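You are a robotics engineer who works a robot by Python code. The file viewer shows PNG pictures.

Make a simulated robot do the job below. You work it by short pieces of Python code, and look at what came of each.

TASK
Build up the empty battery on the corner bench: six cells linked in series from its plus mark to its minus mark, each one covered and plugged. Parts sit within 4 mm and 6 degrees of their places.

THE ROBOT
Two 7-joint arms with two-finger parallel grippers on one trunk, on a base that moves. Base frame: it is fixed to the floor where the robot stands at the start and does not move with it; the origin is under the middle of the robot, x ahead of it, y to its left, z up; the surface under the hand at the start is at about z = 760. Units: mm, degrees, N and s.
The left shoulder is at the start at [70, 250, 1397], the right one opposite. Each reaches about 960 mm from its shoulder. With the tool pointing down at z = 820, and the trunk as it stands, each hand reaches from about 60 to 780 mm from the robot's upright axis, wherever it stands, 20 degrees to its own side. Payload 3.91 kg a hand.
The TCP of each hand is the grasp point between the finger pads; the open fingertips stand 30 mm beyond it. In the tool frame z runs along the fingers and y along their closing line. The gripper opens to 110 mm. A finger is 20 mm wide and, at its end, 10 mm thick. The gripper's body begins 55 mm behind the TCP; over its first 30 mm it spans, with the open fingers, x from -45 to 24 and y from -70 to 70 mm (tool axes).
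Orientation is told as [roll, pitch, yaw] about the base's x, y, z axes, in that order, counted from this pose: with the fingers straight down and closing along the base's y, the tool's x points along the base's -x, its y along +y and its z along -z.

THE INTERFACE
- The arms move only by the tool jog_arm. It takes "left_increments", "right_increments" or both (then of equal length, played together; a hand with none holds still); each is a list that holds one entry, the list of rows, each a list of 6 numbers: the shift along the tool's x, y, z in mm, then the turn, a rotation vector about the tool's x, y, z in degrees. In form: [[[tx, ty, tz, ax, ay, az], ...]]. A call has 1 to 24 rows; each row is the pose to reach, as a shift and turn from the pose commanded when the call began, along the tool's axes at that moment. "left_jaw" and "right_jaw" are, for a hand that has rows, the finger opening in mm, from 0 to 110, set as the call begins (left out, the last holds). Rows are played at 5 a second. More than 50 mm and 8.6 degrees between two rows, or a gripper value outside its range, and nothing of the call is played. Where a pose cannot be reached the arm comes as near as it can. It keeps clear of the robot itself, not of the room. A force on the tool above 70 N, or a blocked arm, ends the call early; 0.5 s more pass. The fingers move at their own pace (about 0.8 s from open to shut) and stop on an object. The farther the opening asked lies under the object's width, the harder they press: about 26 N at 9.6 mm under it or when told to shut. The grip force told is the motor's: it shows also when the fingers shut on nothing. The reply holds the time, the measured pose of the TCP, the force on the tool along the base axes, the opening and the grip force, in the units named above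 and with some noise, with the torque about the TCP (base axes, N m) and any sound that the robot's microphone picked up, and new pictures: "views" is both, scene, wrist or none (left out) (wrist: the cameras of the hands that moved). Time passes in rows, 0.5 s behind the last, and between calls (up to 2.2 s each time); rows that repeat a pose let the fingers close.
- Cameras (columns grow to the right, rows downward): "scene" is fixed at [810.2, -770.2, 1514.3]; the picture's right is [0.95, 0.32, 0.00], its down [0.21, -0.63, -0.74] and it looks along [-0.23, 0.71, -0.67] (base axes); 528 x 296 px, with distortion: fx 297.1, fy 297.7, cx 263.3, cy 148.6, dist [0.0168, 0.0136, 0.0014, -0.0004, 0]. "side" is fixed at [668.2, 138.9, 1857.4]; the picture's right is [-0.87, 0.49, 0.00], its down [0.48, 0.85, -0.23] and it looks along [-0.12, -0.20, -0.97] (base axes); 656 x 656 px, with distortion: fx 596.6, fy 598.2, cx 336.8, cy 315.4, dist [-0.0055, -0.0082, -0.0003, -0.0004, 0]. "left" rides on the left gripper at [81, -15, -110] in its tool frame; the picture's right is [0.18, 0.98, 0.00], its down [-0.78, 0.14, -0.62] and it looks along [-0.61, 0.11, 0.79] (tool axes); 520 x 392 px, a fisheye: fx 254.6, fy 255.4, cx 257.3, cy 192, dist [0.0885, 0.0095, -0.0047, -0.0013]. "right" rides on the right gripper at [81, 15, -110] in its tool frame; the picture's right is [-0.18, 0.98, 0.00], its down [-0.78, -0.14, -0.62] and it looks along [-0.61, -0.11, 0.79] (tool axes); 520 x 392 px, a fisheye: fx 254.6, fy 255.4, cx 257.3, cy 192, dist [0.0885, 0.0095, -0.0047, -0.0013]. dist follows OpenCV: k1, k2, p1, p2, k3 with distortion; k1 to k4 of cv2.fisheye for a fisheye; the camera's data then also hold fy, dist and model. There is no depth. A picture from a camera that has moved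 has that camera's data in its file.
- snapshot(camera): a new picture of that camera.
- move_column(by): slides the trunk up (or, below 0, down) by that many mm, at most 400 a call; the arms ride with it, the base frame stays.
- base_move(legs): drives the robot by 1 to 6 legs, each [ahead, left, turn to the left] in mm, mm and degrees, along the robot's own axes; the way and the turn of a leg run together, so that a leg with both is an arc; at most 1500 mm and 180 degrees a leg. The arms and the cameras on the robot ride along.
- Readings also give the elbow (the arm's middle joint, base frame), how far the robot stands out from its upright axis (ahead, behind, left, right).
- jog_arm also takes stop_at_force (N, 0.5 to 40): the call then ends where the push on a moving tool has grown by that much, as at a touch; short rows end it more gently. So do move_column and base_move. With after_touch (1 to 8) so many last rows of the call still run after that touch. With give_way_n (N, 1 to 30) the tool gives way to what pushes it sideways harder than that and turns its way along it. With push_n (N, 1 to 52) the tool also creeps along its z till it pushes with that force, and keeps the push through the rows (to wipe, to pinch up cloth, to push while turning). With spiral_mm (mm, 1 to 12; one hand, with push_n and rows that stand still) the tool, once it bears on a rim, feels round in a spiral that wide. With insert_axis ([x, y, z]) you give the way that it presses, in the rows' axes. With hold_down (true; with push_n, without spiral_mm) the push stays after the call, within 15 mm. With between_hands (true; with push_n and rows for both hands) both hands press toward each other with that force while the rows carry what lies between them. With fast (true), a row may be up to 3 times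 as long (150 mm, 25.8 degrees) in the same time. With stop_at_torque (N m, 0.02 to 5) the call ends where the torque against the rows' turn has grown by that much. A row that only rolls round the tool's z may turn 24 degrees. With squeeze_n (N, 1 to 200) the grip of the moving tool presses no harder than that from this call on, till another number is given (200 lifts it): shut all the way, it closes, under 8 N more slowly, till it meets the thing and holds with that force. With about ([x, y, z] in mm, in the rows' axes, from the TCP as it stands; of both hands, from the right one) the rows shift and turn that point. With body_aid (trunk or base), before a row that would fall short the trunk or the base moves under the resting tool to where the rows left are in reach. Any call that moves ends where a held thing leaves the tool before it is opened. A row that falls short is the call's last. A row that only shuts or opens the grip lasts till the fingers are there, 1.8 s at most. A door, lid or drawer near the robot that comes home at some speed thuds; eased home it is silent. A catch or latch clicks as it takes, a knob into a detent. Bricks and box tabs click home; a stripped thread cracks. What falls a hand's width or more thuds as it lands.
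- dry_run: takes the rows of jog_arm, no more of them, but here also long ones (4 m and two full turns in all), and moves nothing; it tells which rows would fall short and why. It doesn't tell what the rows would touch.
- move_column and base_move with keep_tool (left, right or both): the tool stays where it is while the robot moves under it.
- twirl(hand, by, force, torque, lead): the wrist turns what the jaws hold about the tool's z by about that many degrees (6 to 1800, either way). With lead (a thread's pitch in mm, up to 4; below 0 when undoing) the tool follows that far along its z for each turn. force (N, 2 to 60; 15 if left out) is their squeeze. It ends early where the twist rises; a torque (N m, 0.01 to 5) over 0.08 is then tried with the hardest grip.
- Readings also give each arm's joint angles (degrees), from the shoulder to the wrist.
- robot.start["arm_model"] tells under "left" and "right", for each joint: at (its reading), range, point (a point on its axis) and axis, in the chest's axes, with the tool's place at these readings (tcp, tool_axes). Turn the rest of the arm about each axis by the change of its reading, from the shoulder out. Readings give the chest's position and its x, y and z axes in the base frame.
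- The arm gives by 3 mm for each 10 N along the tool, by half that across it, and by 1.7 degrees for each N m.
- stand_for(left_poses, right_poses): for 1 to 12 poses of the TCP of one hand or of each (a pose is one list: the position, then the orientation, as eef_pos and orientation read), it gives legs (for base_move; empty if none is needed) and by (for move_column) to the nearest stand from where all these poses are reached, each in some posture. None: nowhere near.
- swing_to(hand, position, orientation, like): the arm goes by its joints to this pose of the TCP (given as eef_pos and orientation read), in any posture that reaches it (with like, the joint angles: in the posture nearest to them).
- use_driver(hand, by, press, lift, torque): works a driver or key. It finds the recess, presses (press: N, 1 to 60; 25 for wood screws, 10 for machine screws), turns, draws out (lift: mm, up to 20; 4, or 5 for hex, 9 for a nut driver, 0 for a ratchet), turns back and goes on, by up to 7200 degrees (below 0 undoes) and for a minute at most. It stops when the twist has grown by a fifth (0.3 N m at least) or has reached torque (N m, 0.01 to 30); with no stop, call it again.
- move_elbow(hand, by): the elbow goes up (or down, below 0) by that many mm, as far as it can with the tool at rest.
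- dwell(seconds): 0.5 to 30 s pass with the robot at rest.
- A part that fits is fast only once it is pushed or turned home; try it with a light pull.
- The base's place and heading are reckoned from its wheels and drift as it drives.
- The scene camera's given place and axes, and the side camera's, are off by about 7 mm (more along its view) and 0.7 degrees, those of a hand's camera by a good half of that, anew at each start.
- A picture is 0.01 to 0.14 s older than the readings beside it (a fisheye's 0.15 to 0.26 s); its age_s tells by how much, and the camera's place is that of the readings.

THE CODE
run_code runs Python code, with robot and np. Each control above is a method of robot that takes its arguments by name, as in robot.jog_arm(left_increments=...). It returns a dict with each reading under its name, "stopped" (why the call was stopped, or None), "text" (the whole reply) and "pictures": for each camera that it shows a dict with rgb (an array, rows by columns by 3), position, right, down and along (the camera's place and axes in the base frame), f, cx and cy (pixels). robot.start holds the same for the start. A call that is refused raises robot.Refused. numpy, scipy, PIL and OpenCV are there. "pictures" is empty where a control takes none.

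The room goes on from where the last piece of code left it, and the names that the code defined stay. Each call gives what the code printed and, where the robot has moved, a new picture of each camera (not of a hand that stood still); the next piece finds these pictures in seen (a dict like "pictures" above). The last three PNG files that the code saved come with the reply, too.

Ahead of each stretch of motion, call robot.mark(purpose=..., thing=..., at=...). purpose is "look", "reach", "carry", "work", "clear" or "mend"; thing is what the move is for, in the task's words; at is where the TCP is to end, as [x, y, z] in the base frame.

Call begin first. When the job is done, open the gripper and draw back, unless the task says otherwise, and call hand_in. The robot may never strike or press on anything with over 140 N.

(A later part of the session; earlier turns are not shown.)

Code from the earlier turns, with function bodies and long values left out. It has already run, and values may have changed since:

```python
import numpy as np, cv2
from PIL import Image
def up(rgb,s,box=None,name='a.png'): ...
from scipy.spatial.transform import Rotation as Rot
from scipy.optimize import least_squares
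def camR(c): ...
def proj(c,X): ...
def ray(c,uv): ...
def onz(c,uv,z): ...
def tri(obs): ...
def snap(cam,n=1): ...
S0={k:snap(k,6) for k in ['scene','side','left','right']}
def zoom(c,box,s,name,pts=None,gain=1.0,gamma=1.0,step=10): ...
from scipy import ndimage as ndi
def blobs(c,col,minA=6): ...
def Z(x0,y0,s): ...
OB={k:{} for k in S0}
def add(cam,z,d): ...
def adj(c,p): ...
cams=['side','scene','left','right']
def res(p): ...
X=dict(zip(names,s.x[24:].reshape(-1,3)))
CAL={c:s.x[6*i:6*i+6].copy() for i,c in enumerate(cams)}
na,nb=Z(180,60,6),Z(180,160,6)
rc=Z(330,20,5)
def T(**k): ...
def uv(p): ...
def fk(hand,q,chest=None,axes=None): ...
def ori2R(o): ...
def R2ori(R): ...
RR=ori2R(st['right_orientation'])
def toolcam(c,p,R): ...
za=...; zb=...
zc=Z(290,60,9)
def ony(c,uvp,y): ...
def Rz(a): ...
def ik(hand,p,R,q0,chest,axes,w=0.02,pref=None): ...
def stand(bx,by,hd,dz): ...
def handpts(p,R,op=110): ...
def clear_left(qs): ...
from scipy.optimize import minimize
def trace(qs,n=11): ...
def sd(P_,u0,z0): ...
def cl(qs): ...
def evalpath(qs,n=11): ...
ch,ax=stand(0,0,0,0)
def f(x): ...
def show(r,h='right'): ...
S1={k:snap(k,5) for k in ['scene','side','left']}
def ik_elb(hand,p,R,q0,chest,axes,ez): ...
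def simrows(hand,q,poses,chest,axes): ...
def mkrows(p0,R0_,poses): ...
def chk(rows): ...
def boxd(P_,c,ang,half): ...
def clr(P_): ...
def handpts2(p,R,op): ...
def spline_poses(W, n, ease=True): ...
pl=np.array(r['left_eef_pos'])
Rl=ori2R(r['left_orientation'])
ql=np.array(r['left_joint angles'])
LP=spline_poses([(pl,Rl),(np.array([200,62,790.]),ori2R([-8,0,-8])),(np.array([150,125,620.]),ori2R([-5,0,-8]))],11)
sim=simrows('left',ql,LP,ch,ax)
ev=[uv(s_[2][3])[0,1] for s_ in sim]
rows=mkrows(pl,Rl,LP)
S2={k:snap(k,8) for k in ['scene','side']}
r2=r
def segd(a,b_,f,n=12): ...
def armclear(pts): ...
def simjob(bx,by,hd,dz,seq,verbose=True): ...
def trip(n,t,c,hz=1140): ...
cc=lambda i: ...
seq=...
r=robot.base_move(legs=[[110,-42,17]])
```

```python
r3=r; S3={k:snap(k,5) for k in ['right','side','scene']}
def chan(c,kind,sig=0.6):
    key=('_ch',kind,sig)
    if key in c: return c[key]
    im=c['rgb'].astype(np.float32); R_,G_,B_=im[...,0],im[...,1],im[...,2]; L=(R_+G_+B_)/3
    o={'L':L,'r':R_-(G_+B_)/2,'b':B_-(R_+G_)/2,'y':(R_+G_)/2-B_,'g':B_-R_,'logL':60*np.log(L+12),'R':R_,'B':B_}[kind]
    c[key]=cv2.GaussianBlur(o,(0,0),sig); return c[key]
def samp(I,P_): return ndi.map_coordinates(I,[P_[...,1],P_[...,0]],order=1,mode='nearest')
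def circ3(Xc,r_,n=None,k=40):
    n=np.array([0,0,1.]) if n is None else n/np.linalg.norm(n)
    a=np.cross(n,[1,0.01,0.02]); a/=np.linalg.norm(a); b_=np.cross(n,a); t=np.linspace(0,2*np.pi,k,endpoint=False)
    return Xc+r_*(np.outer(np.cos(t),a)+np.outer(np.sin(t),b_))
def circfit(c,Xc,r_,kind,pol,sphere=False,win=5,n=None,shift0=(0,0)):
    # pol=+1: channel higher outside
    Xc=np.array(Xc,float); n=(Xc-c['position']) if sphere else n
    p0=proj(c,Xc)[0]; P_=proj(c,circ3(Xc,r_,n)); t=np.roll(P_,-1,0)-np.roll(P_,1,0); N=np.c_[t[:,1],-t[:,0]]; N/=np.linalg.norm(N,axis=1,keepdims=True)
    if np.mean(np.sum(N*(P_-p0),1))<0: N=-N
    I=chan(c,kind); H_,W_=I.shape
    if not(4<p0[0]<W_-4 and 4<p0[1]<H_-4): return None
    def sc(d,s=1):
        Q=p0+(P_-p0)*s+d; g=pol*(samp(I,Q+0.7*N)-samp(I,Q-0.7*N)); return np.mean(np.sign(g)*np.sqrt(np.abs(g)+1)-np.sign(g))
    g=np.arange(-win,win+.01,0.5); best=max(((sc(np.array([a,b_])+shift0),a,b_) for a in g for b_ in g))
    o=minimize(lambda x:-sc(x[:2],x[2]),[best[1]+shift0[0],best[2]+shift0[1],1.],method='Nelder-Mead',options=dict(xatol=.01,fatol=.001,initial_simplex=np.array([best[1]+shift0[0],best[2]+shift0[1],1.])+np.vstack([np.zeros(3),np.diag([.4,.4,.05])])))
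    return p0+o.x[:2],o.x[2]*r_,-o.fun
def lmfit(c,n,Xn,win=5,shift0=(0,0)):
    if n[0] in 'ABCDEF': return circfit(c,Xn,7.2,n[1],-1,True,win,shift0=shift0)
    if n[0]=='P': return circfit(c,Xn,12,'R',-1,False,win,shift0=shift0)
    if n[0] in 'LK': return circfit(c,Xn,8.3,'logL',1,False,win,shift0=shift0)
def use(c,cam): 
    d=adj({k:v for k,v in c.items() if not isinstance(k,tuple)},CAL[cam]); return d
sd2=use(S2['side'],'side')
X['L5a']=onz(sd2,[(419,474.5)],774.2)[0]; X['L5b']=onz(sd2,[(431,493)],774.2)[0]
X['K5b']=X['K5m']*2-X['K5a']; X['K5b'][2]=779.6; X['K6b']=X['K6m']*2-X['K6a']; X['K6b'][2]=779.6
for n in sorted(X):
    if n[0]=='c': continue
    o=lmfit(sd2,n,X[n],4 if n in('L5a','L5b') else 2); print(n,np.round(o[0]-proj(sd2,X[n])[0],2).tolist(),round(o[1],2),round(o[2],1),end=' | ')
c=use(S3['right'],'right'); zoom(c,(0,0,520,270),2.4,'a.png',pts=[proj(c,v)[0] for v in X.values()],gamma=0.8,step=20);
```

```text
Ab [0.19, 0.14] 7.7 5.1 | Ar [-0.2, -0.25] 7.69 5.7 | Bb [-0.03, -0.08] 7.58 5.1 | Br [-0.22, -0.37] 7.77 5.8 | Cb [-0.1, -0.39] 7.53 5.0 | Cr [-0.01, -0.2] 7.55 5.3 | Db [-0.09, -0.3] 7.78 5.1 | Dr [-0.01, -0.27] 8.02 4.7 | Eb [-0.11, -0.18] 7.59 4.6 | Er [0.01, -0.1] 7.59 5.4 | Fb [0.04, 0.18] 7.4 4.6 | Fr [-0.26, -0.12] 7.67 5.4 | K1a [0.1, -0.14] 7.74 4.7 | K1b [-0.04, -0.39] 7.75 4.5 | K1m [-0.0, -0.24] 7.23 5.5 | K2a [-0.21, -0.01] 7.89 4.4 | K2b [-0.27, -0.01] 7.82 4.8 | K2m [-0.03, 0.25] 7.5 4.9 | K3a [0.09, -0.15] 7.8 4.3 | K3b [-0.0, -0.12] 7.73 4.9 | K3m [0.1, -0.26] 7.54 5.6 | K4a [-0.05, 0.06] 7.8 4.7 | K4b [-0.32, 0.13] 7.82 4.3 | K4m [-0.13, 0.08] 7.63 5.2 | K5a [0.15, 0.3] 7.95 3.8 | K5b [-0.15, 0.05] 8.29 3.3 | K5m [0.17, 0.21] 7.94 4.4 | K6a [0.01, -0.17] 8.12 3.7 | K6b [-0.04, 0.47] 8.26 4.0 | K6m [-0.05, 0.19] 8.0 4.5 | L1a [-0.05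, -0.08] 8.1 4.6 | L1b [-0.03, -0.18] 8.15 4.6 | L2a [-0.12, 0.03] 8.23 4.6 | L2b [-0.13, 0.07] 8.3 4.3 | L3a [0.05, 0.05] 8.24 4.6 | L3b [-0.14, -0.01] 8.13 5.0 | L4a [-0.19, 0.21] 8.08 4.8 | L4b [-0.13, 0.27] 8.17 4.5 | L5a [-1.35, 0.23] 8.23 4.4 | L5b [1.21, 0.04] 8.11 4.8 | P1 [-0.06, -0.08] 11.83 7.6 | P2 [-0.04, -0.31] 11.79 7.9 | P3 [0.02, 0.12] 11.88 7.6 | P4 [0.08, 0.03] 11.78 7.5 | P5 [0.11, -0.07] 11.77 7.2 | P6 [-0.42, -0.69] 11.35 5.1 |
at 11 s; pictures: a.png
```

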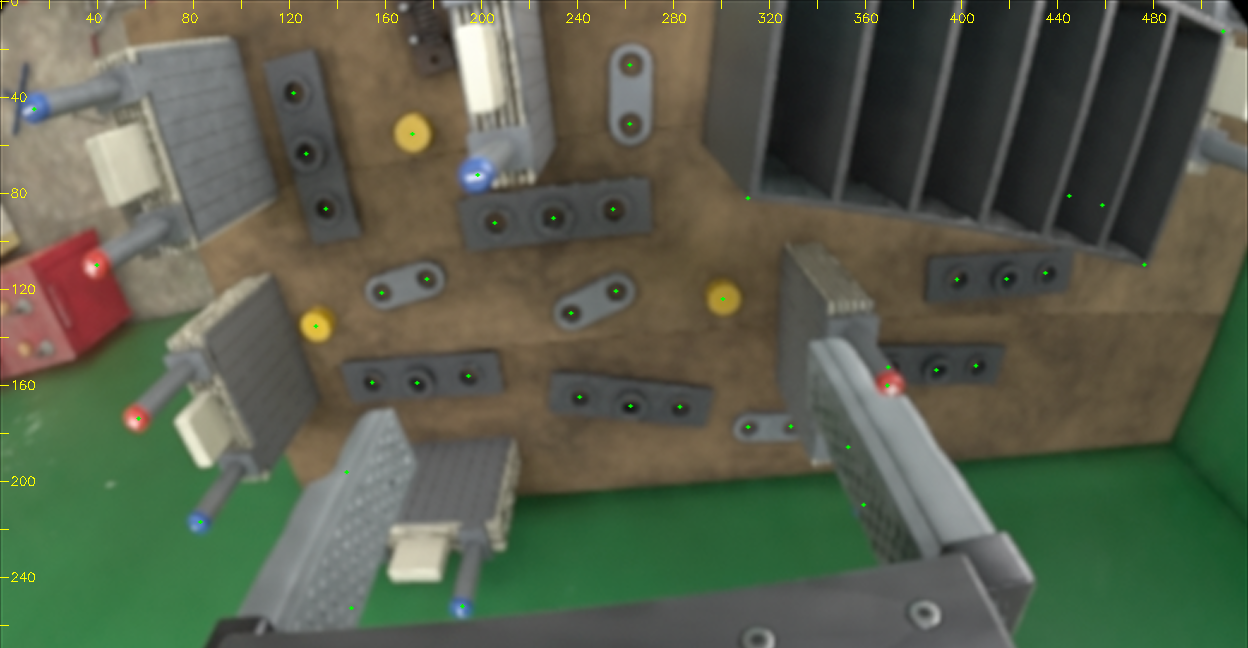

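```python
LOG=[]
def pose(r): return np.array(r['right_eef_pos'],float),ori2R(r['right_orientation'])
def chestof(r): return np.array(r['chest position'])+Rz(17)@np.array([3,0,-2.]),np.array(r['chest axes'])
def PO(p,yaw=0,pitch=0,roll=0): return (np.array(p,float),ori2R([roll,pitch,yaw]))
def plan(W,n=None,step=44,hold=0):
    p,R=pose(r); W=[(p,R)]+list(W)
    k=n or 2
    while True:
        LP=spline_poses(W,k); rows=mkrows(p,R,LP); d,a=chk(rows)
        if (d<=step and a<=8.3) or k>=24-hold: break
        k+=1
    assert d<=49.9 and a<=8.55,(d,a)
    return LP,rows+[rows[-1]]*hold
def predict(LP):
    c_,a_=chestof(r); o=simrows('right',np.array(r['right_joint angles']),LP,c_,a_)
    print('rows',len(LP),'ikerr',round(max(x[1] for x in o),1),'armclear',round(min(armclear(x[2]) for x in o)),'q',o[-1][0].round(),'elbow',o[-1][2][3].round()); return o
def go(W,jaw=None,n=None,step=44,hold=0,**kw):
    global r
    LP,rows=plan(W,n,step,hold)
    if jaw is not None: kw['right_jaw']=jaw
    r=robot.jog_arm(right_increments=[rows],**kw); LOG.append({k:v for k,v in r.items() if k!='pictures'})
    show(r); extra=[l for l in r['text'].splitlines() if not l.startswith(('time','left_','right_','trunk travel','robot x','stands out','chest','stops so far'))]
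    if extra: print('   >>',extra)
    print('   err',(pose(r)[0]-W[-1][0]).round(1))
    return r
def grab(n=4,cams=('right','side')):
    o={k:snap(k,n) for k in cams}; o['pose']=pose(r); o['open']=r['right_opening']; return o
def cellpose(n):
    a,b_=X[n+'r'],X[n+'b']; d=b_-a; return (a+b_)/2,np.degrees(np.arctan2(d[1],d[0]))
cD,yD=cellpose('D'); print(cD,yD)
W=[PO([cD[0],cD[1],1005],yD)]
predict(plan(W)[0])
robot.mark(purpose='reach',thing='cell',at=[cD[0],cD[1],935])
go(W,jaw=30)
S4=grab(5,('right','side','scene'))
c=use(S4['right'],'right'); zoom(c,(60,0,460,270),3,'a.png',pts=[proj(c,v)[0] for v in X.values()],gamma=0.8,step=20);
```

```text
[ 538.4 -191.   948.5] 12.338469545799933
rows 5 ikerr 0.0 armclear 205 q [  22.   62.  -52.  132. -127.   89. -115.] elbow [ 439. -548. 1211.]
t 12.6 stop None pos [536.7, -191.6, 1006.7] ori [0.1, 0.1, 12.5] F [-0.9, -0.3, 0.8] T [0.02, 0.02, 0.03] open 30.0 grip 0.1 q [25.7, 63.2, -56.3, 132.3, -126.1, 87.5, -113.9] elbow [445.9, -547.6, 1225.3] chest [115.8, -26.1, 1396.5]
   >> ["right joints allow a turn about the tool's z of: [310.0, -60.0]"]
   err [-1.7 -0.6  1.7]
at 13 s; pictures: scene, right, side, a.png
```

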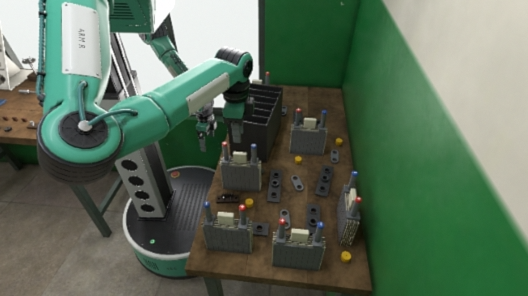

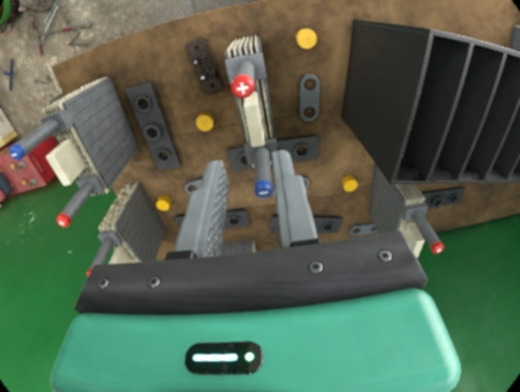

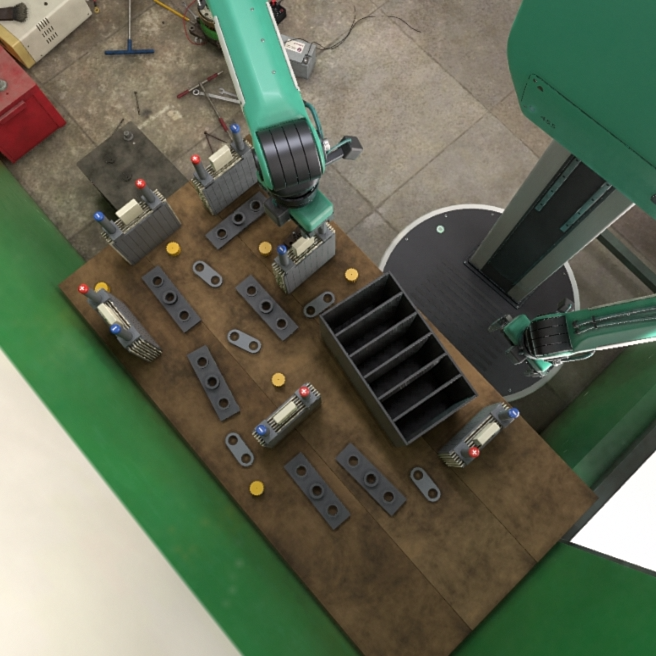

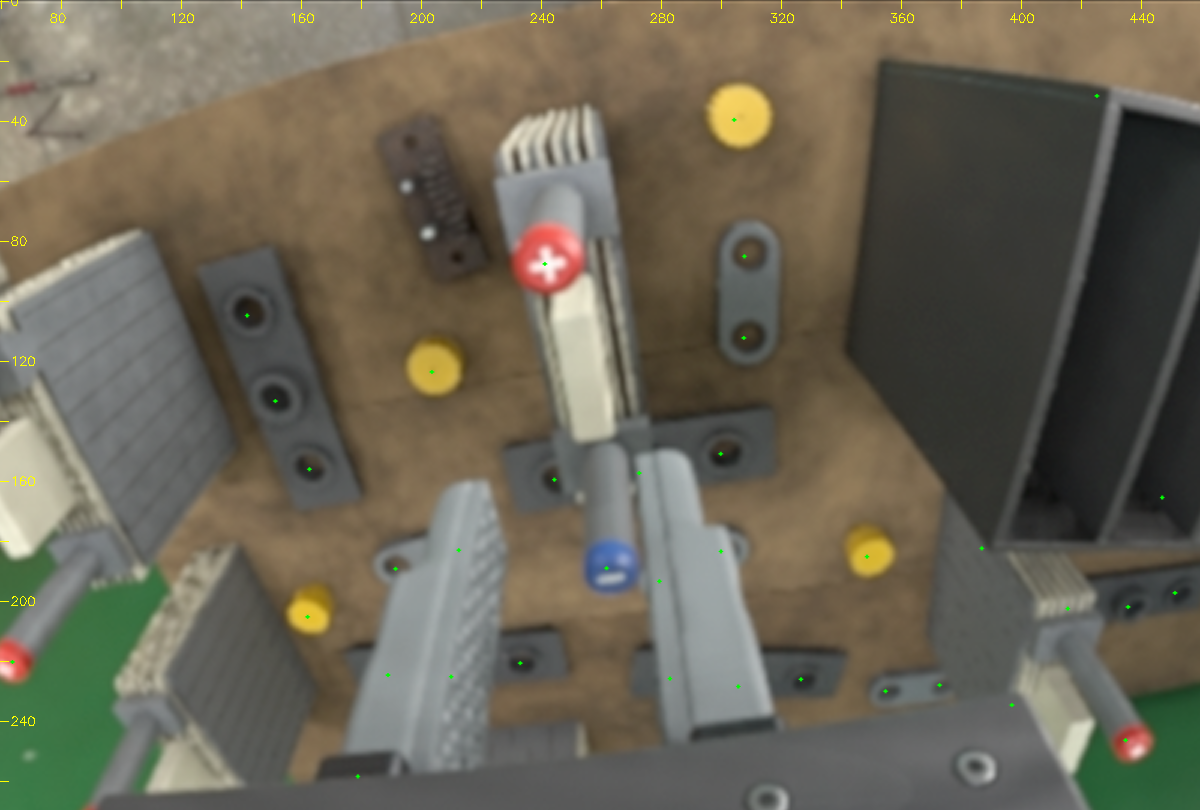

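```python
zoom(S4['right'],(170,135,320,265),8,'a.png',gamma=0.9)
zoom(S4['right'],(205,25,305,165),8,'b.png',gamma=1.1)
zoom(S4['scene'],(205,90,275,170),12,'c.png',gamma=0.7)
```

```text
at 13 s; pictures: a.png, b.png, c.png
```

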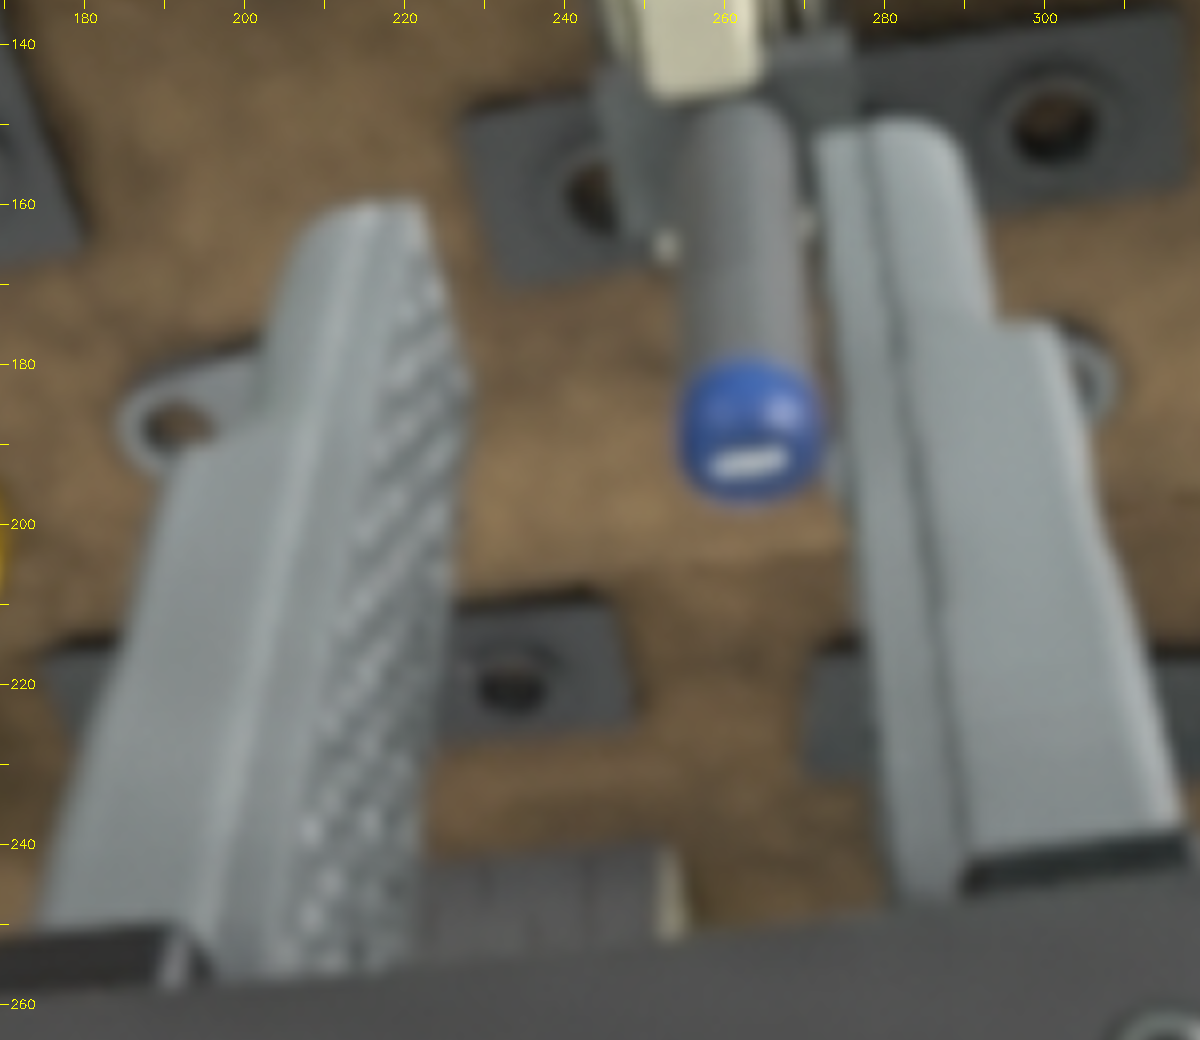

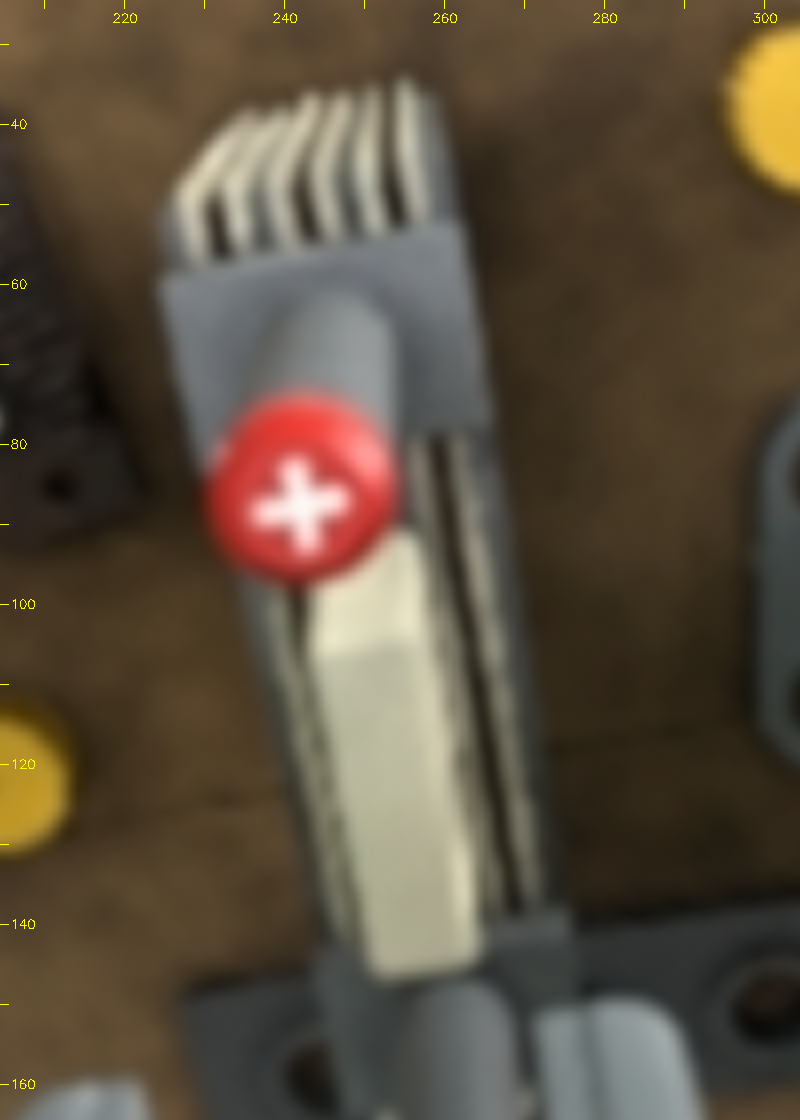

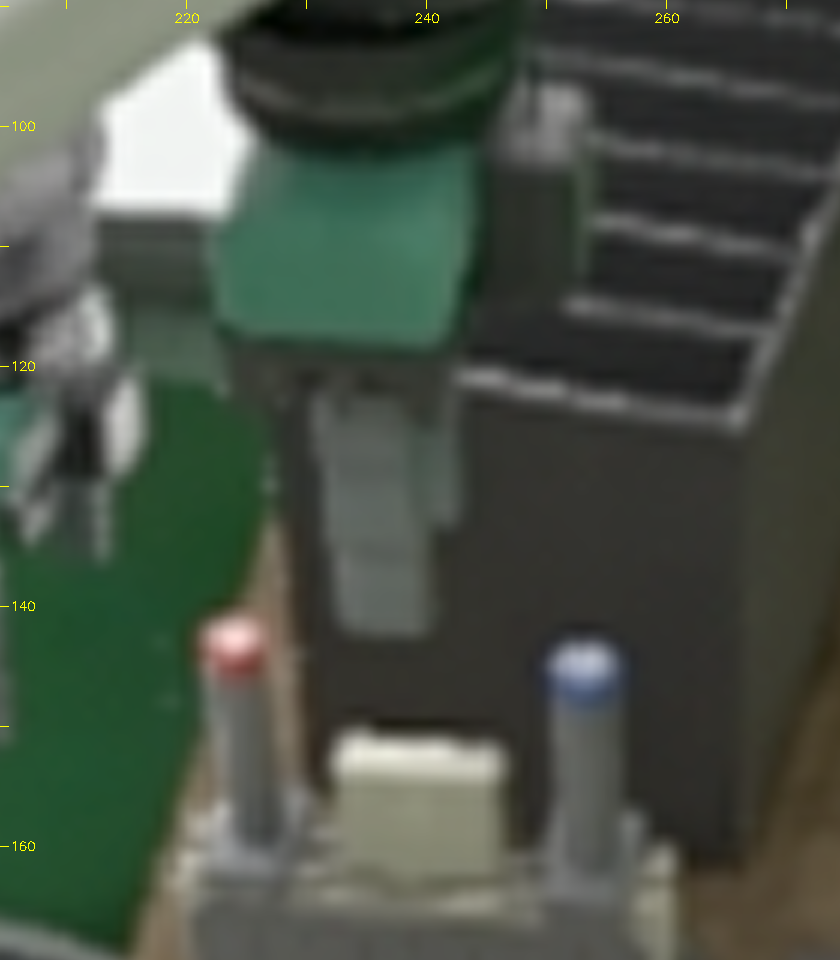

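```python
VIEWS=[]  # dict(cam, c, pre, obs)
def autoobs(c,cam,names_,win=3,shift0=(0,0)):
    cc_=use(c,cam); o={}
    for n in names_:
        f_=lmfit(cc_,n,X[n],win,shift0)
        if f_ is not None: o[n]=f_[0]
    return o
X['L5a']=onz(sd2,[(417.65,474.7)],774.2)[0]; X['L5b']=onz(sd2,[(432.2,493)],774.2)[0]
alln=[n for n in sorted(X) if n[0]!='c']
VIEWS.append(dict(cam='side',c=S2['side'],pre=False,obs=autoobs(S2['side'],'side',[n for n in alln if n!='P6'],2)))
VIEWS.append(dict(cam='scene',c=S2['scene'],pre=False,obs={n:np.array(v) for n,v in OB['scene'].items() if n[0]!='c'}))
VIEWS.append(dict(cam='right',c=S2['right'],pre=True,obs=autoobs(S2['right'],'right',[n for n in OB['right'] if n[0]!='c' and n not in('Eb','L2a')],2)))
VIEWS.append(dict(cam='left',c=S0['left'],pre=True,obs=autoobs(S0['left'],'left',[n for n in OB['left'] if n!='P1'],2)))
VIEWS.append(dict(cam='left',c=S1['left'],pre=True,obs=autoobs(S1['left'],'left','Fb Fr Er Eb Dr Db Ab Ar Br Bb P5 K6b L5b K4a K4m'.split(),6)))
VIEWS.append(dict(cam='right',c=S3['right'],pre=False,obs=autoobs(S3['right'],'right','Ab Ar Br Bb Cb Db K1a K1m K1b K2a K2m K2b K3a K3m K3b K4a K4m K4b K6a K6m K6b K5m K5b L1a L1b L2a L2b L3a L3b L4a P1 P2 P4'.split(),2)))
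VIEWS.append(dict(cam='right',c=S4['right'],pre=False,obs=autoobs(S4['right'],'right','Ab Ar Dr Db Er K1a K1m K1b K3b K2b K4m K6a K6m L1a L3a L3b L4a P1 P2 P3 P4'.split(),3,(1,-1))))
z4=Z(170,135,8); zs4=Z(205,90,12); zs0=Z(0,60,4)
# finger points: (view cam dict, cam name, tool pose, pre, tool xy, pixel, sigma)
p2,R2=pose(r2); p4,R4=S4['pose']
FING=[(S4['right'],'right',S4['pose'],False,(10,15,0),z4(815,135),.6),(S4['right'],'right',S4['pose'],False,(10,-15,0),z4(420,200),.6),(S4['right'],'right',S4['pose'],False,(-10,-15,0),z4(472,385),1.),
 (S2['right'],'right',(p2,R2),True,(10,55,0),za(98,75),.6),(S2['right'],'right',(p2,R2),True,(10,-55,0),zb(622,180),.8),(S2['right'],'right',(p2,R2),True,(-10,55,0),za(102,240),1.),(S2['right'],'right',(p2,R2),True,(-10,-55,0),zb(680,320),1.),
 (S4['scene'],'scene',S4['pose'],False,(10,-23.5,-1),zs4(338,636),.4),(S4['scene'],'scene',S4['pose'],False,(-10,-23.5,-1),zs4(432,638),.4),
 (S2['scene'],'scene',(p2,R2),True,(10,-63.5,-1),zs0(712,262),.6),(S2['scene'],'scene',(p2,R2),True,(-10,-63.5,-1),zs0(750,260),.6),
 (S2['side'],'side',(p2,R2),True,(-10,63.5,-1),zc(597,1082),.6),(S2['side'],'side',(p2,R2),True,(10,63.5,-1),zc(700,1030),.6)]
def movecam(c,dp,drv,about=None):
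    R=Rot.from_rotvec(np.radians(drv)).as_matrix(); d={k:v for k,v in c.items() if not isinstance(k,tuple)}; about=c['position'] if about is None else about
    d['position']=about+R@(c['position']-about)+dp
    for k in('right','down','along'): d[k]=R@c[k]
    return d
sig={'side':(4,4,7,.45,.45,.45),'scene':(4,4,7,.45,.45,.45),'left':(2.3,2.3,4,.3,.3,.3),'right':(2.3,2.3,4,.3,.3,.3)}
ZT=30.
def bundle(ztsig=10,verbose=True):
    global X,CAL,ZT,VC
    nm=sorted(set(n for v in VIEWS for n in v['obs'])); hv=[i for i,v in enumerate(VIEWS) if v['cam'] in('left','right')]
    x0=np.r_[np.concatenate([CAL[c] for c in cams]),0,0,0,ZT,np.zeros(6*len(hv)),np.array([X[n] for n in nm]).ravel()]
    def unpack(x): return {c:x[6*i:6*i+6] for i,c in enumerate(cams)},x[24:27],x[27],x[28:28+6*len(hv)].reshape(-1,6),x[28+6*len(hv):].reshape(-1,3)
    def vcam(i,cal,od,vn):
        v=VIEWS[i]; c=adj(v['c'],cal[v['cam']])
        if i in hv: k=hv.index(i); c=movecam(c,vn[k,:3],vn[k,3:],c['position']+130*c['along'])
        if v['pre']: c=movecam(c,np.r_[od[:2],0],[0,0,od[2]],np.zeros(3))
        return c
    def res(x,det=False):
        cal,od,zt,vn,XX=unpack(x); out=[]
        for i,v in enumerate(VIEWS):
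            ns=list(v['obs']); e=proj(vcam(i,cal,od,vn),XX[[nm.index(n) for n in ns]])-np.array([v['obs'][n] for n in ns])
            w=np.array([0.45 if n[0] in 'ABCDEF' else 0.25 for n in ns])[:,None]; out.append((e/w).ravel())
            if det: print(i,v['cam'],'rms',np.sqrt((e**2).mean()).round(2),{n:q.round(1).tolist() for n,q in zip(ns,e) if np.abs(q).max()>0.65})
        for c,cam,(p,R),pre,t,px,s_ in FING:
            Pw=p+R@np.array([t[0],t[1],zt+t[2]])
            if cam!='right' and pre: Pw=Rz(od[2])@Pw+np.r_[od[:2],0]
            if cam=='right':
                cc_=dict(c); Rt=np.array([[-0.18,0.98,0],[-0.78,-0.14,-0.62],[-0.61,-0.11,0.79]]); cc_['position']=p+R@np.array([81,15,-110.])
                cc_['right'],cc_['down'],cc_['along']=RCT@R.T; c=cc_
            e=proj(adj(c,cal[cam]),Pw)[0]-px; out.append(e/s_)
            if det: print('  f',cam,t,e.round(1))
        for c in cams: out.append(cal[c]/np.array(sig[c]))
        out+= [od/[2,2,.2],[(zt-30)/ztsig],(vn/[.5,.5,.5,.1,.1,.1]).ravel()]
        for grp in ([n for n in nm if n[0] in 'ABCDEF'],[n for n in nm if n[0]=='P'],[n for n in nm if n[0]=='L'],[n for n in nm if n[0]=='K' and n[2]!='m'],[n for n in nm if n[0]=='K' and n[2]=='m']):
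            z=XX[[nm.index(n) for n in grp],2]; out.append((z-z.mean())/0.2)
        return np.concatenate(out)
    s=least_squares(res,x0,loss='soft_l1',x_scale='jac',max_nfev=40)
    cal,od,zt,vn,XX=unpack(s.x); res(s.x,verbose)
    CAL={c:cal[c].copy() for c in cams}; ZT=zt; X.update(dict(zip(nm,XX))); VC=[vcam(i,cal,od,vn) for i in range(len(VIEWS))]
    sdv=np.sqrt(np.diag(np.linalg.inv(s.jac.T@s.jac)))
    with np.printoptions(precision=2): print('CAL',CAL,'\nodo',od,'zt',zt,sdv[27],'\nvn',vn,'\nsd right',sdv[18:24],'sd X',sdv[28+6*len(hv):].reshape(-1,3).mean(0))
# nominal right camera axes in tool frame, from the readings
Rs=[camR(c)@R_ for c,R_ in[(S0['right'],RR),(S2['right'],R2),(S3['right'],pose(r3)[1]),(S4['right'],R4)]]
with np.printoptions(precision=4): print(np.array(Rs)[:,2],[R_.T@(c['position']-p_) for c,(p_,R_) in[(S2['right'],(p2,R2)),(S3['right'],pose(r3)),(S4['right'],S4['pose'])]])
al=np.array([-81,-15,105.]); al/=np.linalg.norm(al); ri=np.array([-15,81,0.]); ri/=np.linalg.norm(ri); RCT=np.array([ri,np.cross(al,ri),al])
with np.printoptions(precision=4): print(RCT, np.mean(Rs,0))
```

```text
[[-0.605  -0.1083  0.7888]
 [-0.6042 -0.1091  0.7893]
 [-0.6059 -0.1113  0.7877]
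 [-0.6049 -0.1091  0.7888]] [array([  79.2243,   14.0548, -110.5756]), array([  80.8833,   12.8207, -110.5149]), array([  80.977 ,   14.2122, -112.1342])]
[[-0.1821  0.9833  0.    ]
 [-0.7736 -0.1433 -0.6173]
 [-0.6069 -0.1124  0.7868]] [[-0.1782  0.984  -0.0001]
 [-0.776  -0.1406 -0.6148]
 [-0.605  -0.1094  0.7887]]
at 13 s; pictures: none, as the robot has not moved
```

```python
u_,s_,vt_=np.linalg.svd(np.mean(Rs,0)); RCT=u_@vt_
bundle()
for n in 'Dr Db Er Eb Fr Fb L3a L3b K3a K3m P3'.split(): print(n,X[n])
```

```text
0 side rms 0.12 {}
1 scene rms 0.19 {}
2 right rms 0.23 {'K2m': [0.8, 0.2]}
3 left rms 0.07 {}
4 left rms 0.51 {'L5b': [-2.7, -0.0]}
5 right rms 0.26 {'K4m': [0.7, -0.0], 'K6a': [-1.4, 0.8]}
6 right rms 1.11 {'K4m': [-1.6, -1.3], 'K6a': [4.0, -2.5], 'K6m': [2.1, -4.4]}
  f right (10, 15, 0) [-1.  -0.1]
  f right (10, -15, 0) [ 0.1 -0.4]
  f right (-10, -15, 0) [1.2 2.3]
  f right (10, 55, 0) [-0.1 -0.1]
  f right (10, -55, 0) [-0. -0.]
  f right (-10, 55, 0) [-0.8 -0.1]
  f right (-10, -55, 0) [1.1 0.6]
  f scene (10, -23.5, -1) [ 0.6 -0.5]
  f scene (-10, -23.5, -1) [-0.1 -0.1]
  f scene (10, -63.5, -1) [ 0.4 -1.6]
  f scene (-10, -63.5, -1) [-1.8  0.5]
  f side (-10, 63.5, -1) [-0.4  0.3]
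  f side (10, 63.5, -1) [ 0.3 -0.3]
CAL {'side': array([ 0.98,  4.48,  2.6 ,  0.15, -0.57, -0.29]), 'scene': array([-5.63,  0.82, -5.81,  0.53,  0.05,  0.23]), 'left': array([-7.72, -0.99,  6.47, -0.17,  0.41,  0.21]), 'right': array([ 3.16, -7.05,  2.65, -0.25, -0.57, -0.04])} 
odo [-1.57  0.69  0.  ] zt 31.850473987430384 2.1364195613669152 
vn [[-0.28  0.28  1.18  0.07 -0.04 -0.03]
 [-0.28  0.12  1.21 -0.07  0.04 -0.07]
 [ 0.58 -0.52 -0.49  0.   -0.02  0.1 ]
 [ 0.    1.08 -0.2  -0.02  0.07 -0.07]
 [ 0.19 -0.39 -0.16 -0.02 -0.02  0.1 ]] 
sd right [0.43 1.35 1.71 0.11 0.13 0.12] sd X [1.06 1.15 2.25]
Dr [ 493.4 -198.7  943.9]
Db [ 576.8 -180.5  943.9]
Er [656.6  35.7 943.9]
Eb [740.5  53.4 943.9]
Fr [481.  240.7 943.9]
Fb [397.4 222.5 943.9]
L3a [ 530.4 -115.2  769.5]
L3b [ 569.8 -110.5  769.5]
K3a [ 647.8 -198.4  775.9]
K3m [ 638.6 -156.5  781.6]
P3 [ 470.2 -129.8  784. ]
at 13 s; pictures: none, as the robot has not moved
```

```python
for i,ns in [(4,['L5b']),(5,['K6a']),(6,['K4m','K6a','K6m'])]:
    for n in ns: VIEWS[i]['obs'].pop(n)
sig={'side':(5,5,8,.55,.55,.55),'scene':(5,5,8,.55,.55,.55),'left':(4,4,5,.4,.4,.4),'right':(4,4,5,.4,.4,.4)}
bundle(0.3,False)
for n in 'Dr Db Er Eb Fr Fb L3a L3b K3a K3m P3'.split(): print(n,X[n])
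def edgefit(cs,model,x0,prior=None,iters=(3,2,1.5),kind='logL',draw=None,minG=1.0,verbose=False):
    # cs: list of cameras; model(x,ci)-> list of (pts Nx3, pol, kind) polylines; pol: +1 brighter on the left-normal side, 0 any
    x=np.array(x0,float)
    for win in iters:
        T_=[]
        for ci,c in enumerate(cs):
            for li,(P3,pol,kd) in enumerate(model(x,ci)):
                P_=proj(c,P3); t=np.gradient(P_,axis=0); N=np.c_[t[:,1],-t[:,0]]; N/=np.linalg.norm(N,axis=1,keepdims=True)+1e-9
                I=chan(c,kd or kind); ss=np.arange(-win,win+.01,0.125)
                Q=P_[:,None]+ss[None,:,None]*N[:,None]
                if pol in(2,-2): g=np.sign(pol)*(2*samp(I,Q)-samp(I,Q+2.2*N[:,None])-samp(I,Q-2.2*N[:,None]))/2
                else:
                    g=samp(I,Q+0.5*N[:,None])-samp(I,Q-0.5*N[:,None]); g=np.abs(g) if pol==0 else pol*g
                k=g.argmax(1); gm=g.max(1); ok=(k>0)&(k<len(ss)-1)&(gm>minG)&(P_[:,0]>3)&(P_[:,1]>3)&(P_[:,0]<I.shape[1]-4)&(P_[:,1]<I.shape[0]-4)
                if 'mask' in c: ok&=samp(c['mask'].astype(float),P_)<0.01
                T_.append((ci,li,ok,P_+ss[k][:,None]*N,N,np.sqrt(np.clip(gm,0,12)/12)))
        def res(x,det=False):
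            M=[model(x,ci) for ci in range(len(cs))]; o=[]
            for ci,li,ok,Q,N,w in T_:
                e=np.sum((proj(cs[ci],M[ci][li][0])-Q)*N,1)[ok]; o.append(e*w[ok]/0.3)
                if det and ok.sum(): print('  cam',ci,'line',li,'n',ok.sum(),'/',len(ok),'med',np.median(e).round(2),'sd',e.std().round(2))
            if prior is not None: o.append(prior(x))
            return np.concatenate(o)
        s=least_squares(res,x,loss='cauchy'); x=s.x
    if verbose: res(x,True)
    return x,round(float(np.median(np.abs(s.fun))*0.3),2),len(s.fun)
def seg(a,b_,n=12,m=0.08): a=np.array(a,float); b_=np.array(b_,float); return a+(b_-a)*np.linspace(m,1-m,n)[:,None]
def overlay(c,lines,box,s,name=None,gamma=0.8,step=20):
    o=zoom(c,box,s,None,gamma=gamma,step=step)
    for L in lines:
        P3=L[0] if isinstance(L,tuple) else L
        for p in proj(c,P3):
            X_=(p[0]-box[0]+0.5)*s-0.5;Y_=(p[1]-box[1]+0.5)*s-0.5
            if abs(X_)<1e4 and abs(Y_)<1e4: cv2.circle(o,(int(X_*16),int(Y_*16)),16,(0,255,0),-1,cv2.LINE_AA,4)
    if name: Image.fromarray(o).save(name)
    return o
# case: x = cx,cy,ztop,yaw,pitch,half length (outer), wall
def case_lines(x,ci=0):
    cx_,cy_,z,yw,pt,hl,w=x; F=lambda P_: P_@Rz(yw).T+[cx_,cy_,z]; L=[]
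    for k in range(-3,4):
        y=k*pt
        L.append((F(seg([-hl+w,y-w/2,0],[hl-w,y-w/2,0],16)),0,None)); L.append((F(seg([-hl+w,y+w/2,0],[hl-w,y+w/2,0],16)),0,None))
    for k in range(-3,3):
        for xx in(-hl,-hl+w,hl-w,hl): L.append((F(seg([xx,k*pt,0],[xx,(k+1)*pt,0],5,0.2)),0,None))
    return L
def case_ridges(x,ci=0):
    cx_,cy_,z,yw,pt,hl=x[:6]; F=lambda P_: P_@Rz(yw).T+[cx_,cy_,z]; L=[]
    for k in range(-2,3): L.append((F(seg([-hl,k*pt,0],[hl,k*pt,0],20)),2,None))
    for k in (-3,3): L.append((F(seg([-hl,k*pt,0],[hl,k*pt,0],20)),2,None))
    for xx in(-hl,hl): L.append((F(np.vstack([seg([xx,k*pt,0],[xx,(k+1)*pt,0],4,0.25) for k in range(-3,3)])),2,None))
    return L
zc_=Z(110,0,3.4)
for nm_,ob in dict(cNR=[(0,sd(476,63) if False else Z(310,260,6)(476,63)),(1,na(283,353)),(2,rc(328,307)),(4,zc_(72,178))],cFR=[(0,Z(310,260,6)(55,334)),(1,na(522,392)),(2,rc(305,772))],cFL=[(0,Z(310,260,6)(583,1112)),(1,na(613,166)),(4,zc_(817,546))],cNL=[(0,Z(310,260,6)(1006,813)),(1,na(408,139)),(4,zc_(913,190))]).items():
    X[nm_],e=tri([(VC[i],p) for i,p in ob]); print(nm_,X[nm_],[q.tolist() for q in e])
zb4=Z(205,25,8); zs=Z(170,110,6)
print('tab D',[tri([(VC[6],a),(VC[0],b_)]) for a,b_ in [(zb4(313,660),zs(839,722)),(zb4(418,645),zs(859,748)),(zb4(372,982),zs(733,805)),(zb4(480,970),zs(752,832))]])
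```

```text
CAL {'side': array([ 2.29,  4.47,  1.83,  0.12, -0.47, -0.37]), 'scene': array([-6.45, -0.58, -7.19,  0.55, -0.01,  0.19]), 'left': array([-8.73,  0.31,  5.59, -0.18,  0.45,  0.18]), 'right': array([ 3.47, -6.18,  1.42, -0.18, -0.46, -0.09])} 
odo [-1.54  1.    0.  ] zt 30.050724985673106 0.30444504794221605 
vn [[-0.28  0.29  1.1   0.07 -0.03 -0.04]
 [-0.4   0.14  1.36 -0.07  0.03 -0.06]
 [ 1.05 -0.45 -0.36  0.01 -0.01  0.09]
 [-0.08  0.76 -0.16 -0.01  0.09 -0.02]
 [ 0.3  -0.33 -0.27 -0.03 -0.04  0.03]] 
sd right [0.42 0.42 0.69 0.11 0.13 0.13] sd X [1.13 1.15 1.26]
Dr [ 493.5 -198.6  945.7]
Db [ 576.9 -180.7  945.8]
Er [657.   35.1 945.8]
Eb [740.7  52.9 945.7]
Fr [481.6 240.3 945.7]
Fb [398.  222.2 945.7]
L3a [ 530.9 -115.6  771.5]
L3b [ 570.3 -110.9  771.5]
K3a [ 648.  -198.8  777.9]
K3m [ 638.8 -157.   783.4]
P3 [ 470.8 -129.9  786. ]
cNR [441.6 -67.1 930.6] [[0.1, 0.5], [-0.3, 0.2], [0.2, 0.1], [-0.3, 0.6]]
cFR [576.7 -58.6 930.4] [[0.5, 0.3], [-0.3, 0.3], [0.3, 1.0]]
cFL [560.8 182.2 930.7] [[0.2, -0.3], [0.3, -0.1], [-0.1, -0.6]]
cNL [426.2 173.8 929.3] [[0.7, 0.1], [0.4, -0.1], [-1.5, -1.1]]
tab D [(array([ 517.4, -197.8,  917.7]), [array([ 0.8, -0.5]), array([-0.4, -0.2])]), (array([ 516. , -187.9,  917.2]), [array([ 0.1, -0.1]), array([-0.1, -0. ])]), (array([ 554.4, -191.3,  916.1]), [array([ 0.2, -0.1]), array([-0.1, -0.1])]), (array([ 553.2, -180.6,  916.4]), [array([-0.9,  0.6]), array([0.5, 0.3])])]
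at 13 s; pictures: none, as the robot has not moved
```

```python
def fromtcp(c,p,R):
    d={k:v for k,v in c.items() if not isinstance(k,tuple)}; d['position']=p+R@np.array([81,15,-110.]); d['right'],d['down'],d['along']=RCT@R.T; return d
print(seen['right']['position'],S4['right']['position'],fromtcp(S4['right'],p4,R4)['position'])
keep=[VIEWS[i]['c'] for i in(2,5,6)]; CALk=dict(CAL); Xk=dict(X)
for i,(p_,R_) in zip((2,5,6),[(p2,R2),pose(r3),S4['pose']]): VIEWS[i]['c']=fromtcp(VIEWS[i]['c'],p_,R_)
bundle(0.3,False)
for n in 'Dr Db Er Eb Fr Fb'.split(): print(n,X[n])
tc=toolcam(VC[6],*S4['pose']); print(tc['position'])
for n in ('Dr','Db'): print(n,R4.T@(X[n]-p4))
```

```text
[ 454.8 -195.4 1119. ] [ 454.8 -195.4 1119. ] [ 454.6 -194.6 1116.9]
CAL {'side': array([ 3.25,  5.08,  1.24,  0.15, -0.48, -0.23]), 'scene': array([-4.81, -0.61, -7.05,  0.56,  0.09,  0.26]), 'left': array([-7.62, -0.84,  5.48, -0.16,  0.42,  0.2 ]), 'right': array([ 3.42, -6.19,  1.3 , -0.15, -0.48, -0.03])} 
odo [-1.58  0.8   0.1 ] zt 30.037547142593947 0.30123509972581525 
vn [[-0.03  0.03  0.41  0.03  0.   -0.02]
 [-0.26  0.19  1.15 -0.07  0.02 -0.06]
 [ 0.51 -0.53 -0.41  0.01 -0.01  0.08]
 [ 0.22  0.04 -0.56 -0.1   0.02  0.01]
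 [-0.06  0.13  0.31  0.08 -0.02 -0.  ]] 
sd right [0.43 0.41 0.69 0.11 0.13 0.13] sd X [1.07 1.   1.12]
Dr [ 493.  -197.5  944.3]
Db [ 576.4 -179.5  944.3]
Er [656.2  36.8 944.3]
Eb [740.2  54.7 944.3]
Fr [480.2 242.  944.3]
Fb [396.5 223.7 944.3]
[  84.5   19.1 -105.4]
Dr [43.9  3.5 62.5]
Db [-41.5   3.1  62.4]
at 13 s; pictures: none, as the robot has not moved
```

```python
def rcam(S): return adj(fromtcp(S['right'],*S['pose']),CAL['right'])
def fcam(S,k='side'): return use(S[k],k)
def case_r(x,ci=0):
    L=case_ridges(x); return L
x0=[501,57.5,929,3.7,39.7,66]
cs_=[VC[0],VC[4],VC[5],VC[2],VC[6]]
def cl2(x,ci):
    cx_,cy_,z,yw,pt,hl,w=x; F=lambda P_: P_@Rz(yw).T+[cx_,cy_,z]; L=[]
    # inner partitions as ridges, outer walls by their inner edges
    for k in range(-2,3): L.append((F(seg([-hl,k*pt,0],[hl,k*pt,0],20)),2,None))
    L.append((F(seg([-hl,-3*pt+w/2,0],[hl,-3*pt+w/2,0],20)),0,None)); L.append((F(seg([-hl,3*pt-w/2,0],[hl,3*pt-w/2,0],20)),0,None))
    for xx in(-hl,hl): L.append((F(np.vstack([seg([xx,k*pt,0],[xx,(k+1)*pt,0],4,0.25) for k in range(-3,3)])),0,None))
    return L
xc,m_,n_=edgefit(cs_,cl2,[501,57.5,929,3.7,39.7,64.5,3],iters=(3,2,1.5),minG=3); print(np.round(xc,2).tolist(),m_,n_)
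a=overlay(VC[0],cl2(xc,0),(310,260,490,450),4); b_=overlay(VC[4],cl2(xc,0),(120,30,390,170),4); c_=overlay(VC[5],cl2(xc,0),(290,0,520,120),4)
Image.fromarray(a).save('a.png'); Image.fromarray(b_).save('b.png'); Image.fromarray(c_).save('c.png')
```

```text
[500.41, 58.37, 930.18, 3.75, 39.84, 64.05, 5.03] 0.25 748
at 13 s; pictures: a.png, b.png, c.png
```

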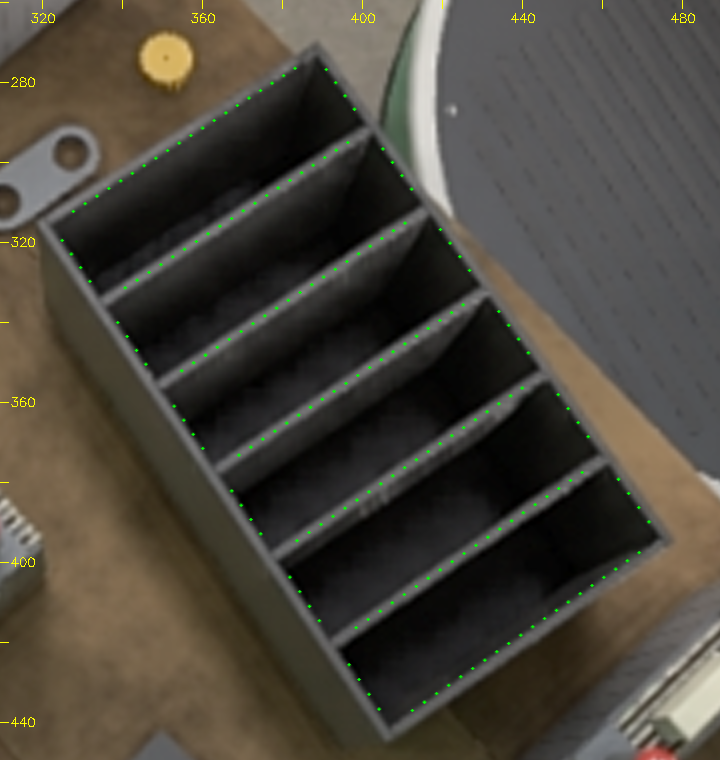

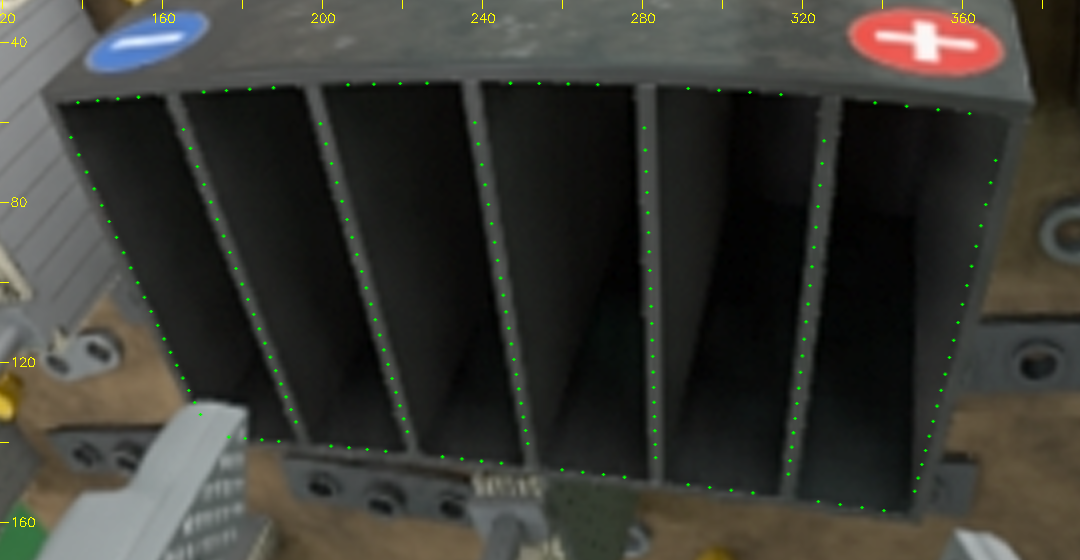

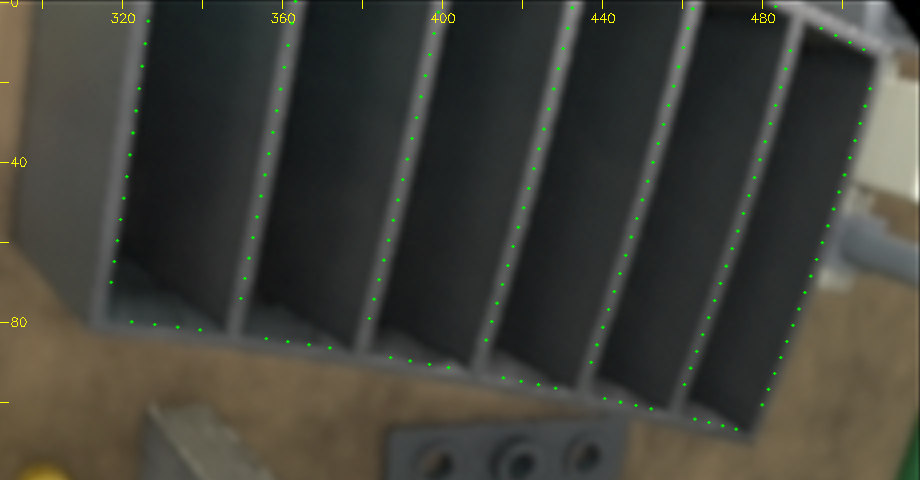

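```python
CASE=xc.copy()
def comp(i,along=0,z=None): # i=1 at the plus end
    p=np.array([along,(3.5-i)*CASE[4],0])@Rz(CASE[3]).T+CASE[:3]
    if z is not None: p[2]=z
    return p
cD,yD=cellpose('D'); print(cD,yD)
robot.mark(purpose='reach',thing='cell',at=[cD[0],cD[1],932.5])
go([PO([cD[0],cD[1],975],yD),PO([cD[0],cD[1],932.5],yD)],n=5)
S5=grab(4,('right',))
c=rcam(S5); zoom(c,(130,20,390,270),4,'a.png',pts=[proj(c,X[n])[0] for n in ('Dr','Db')],gamma=0.9,step=20);
```

```text
[ 534.7 -188.5  944.3] 12.214513365827084
t 14.0 stop None pos [536.4, -188.1, 931.1] ori [-0.2, 0.1, 11.9] F [-0.6, -0.2, 0.8] T [0.0, -0.03, 0.0] open 30.0 grip 0.0 q [21.4, 59.1, -60.7, 124.1, -134.2, 81.1, -115.2] elbow [435.0, -535.7, 1195.7] chest [115.7, -26.1, 1396.5]
   >> ["right joints allow a turn about the tool's z of: [330.0, -60.0]"]
   err [ 1.7  0.4 -1.4]
at 14 s; pictures: scene, right, side, a.png
```

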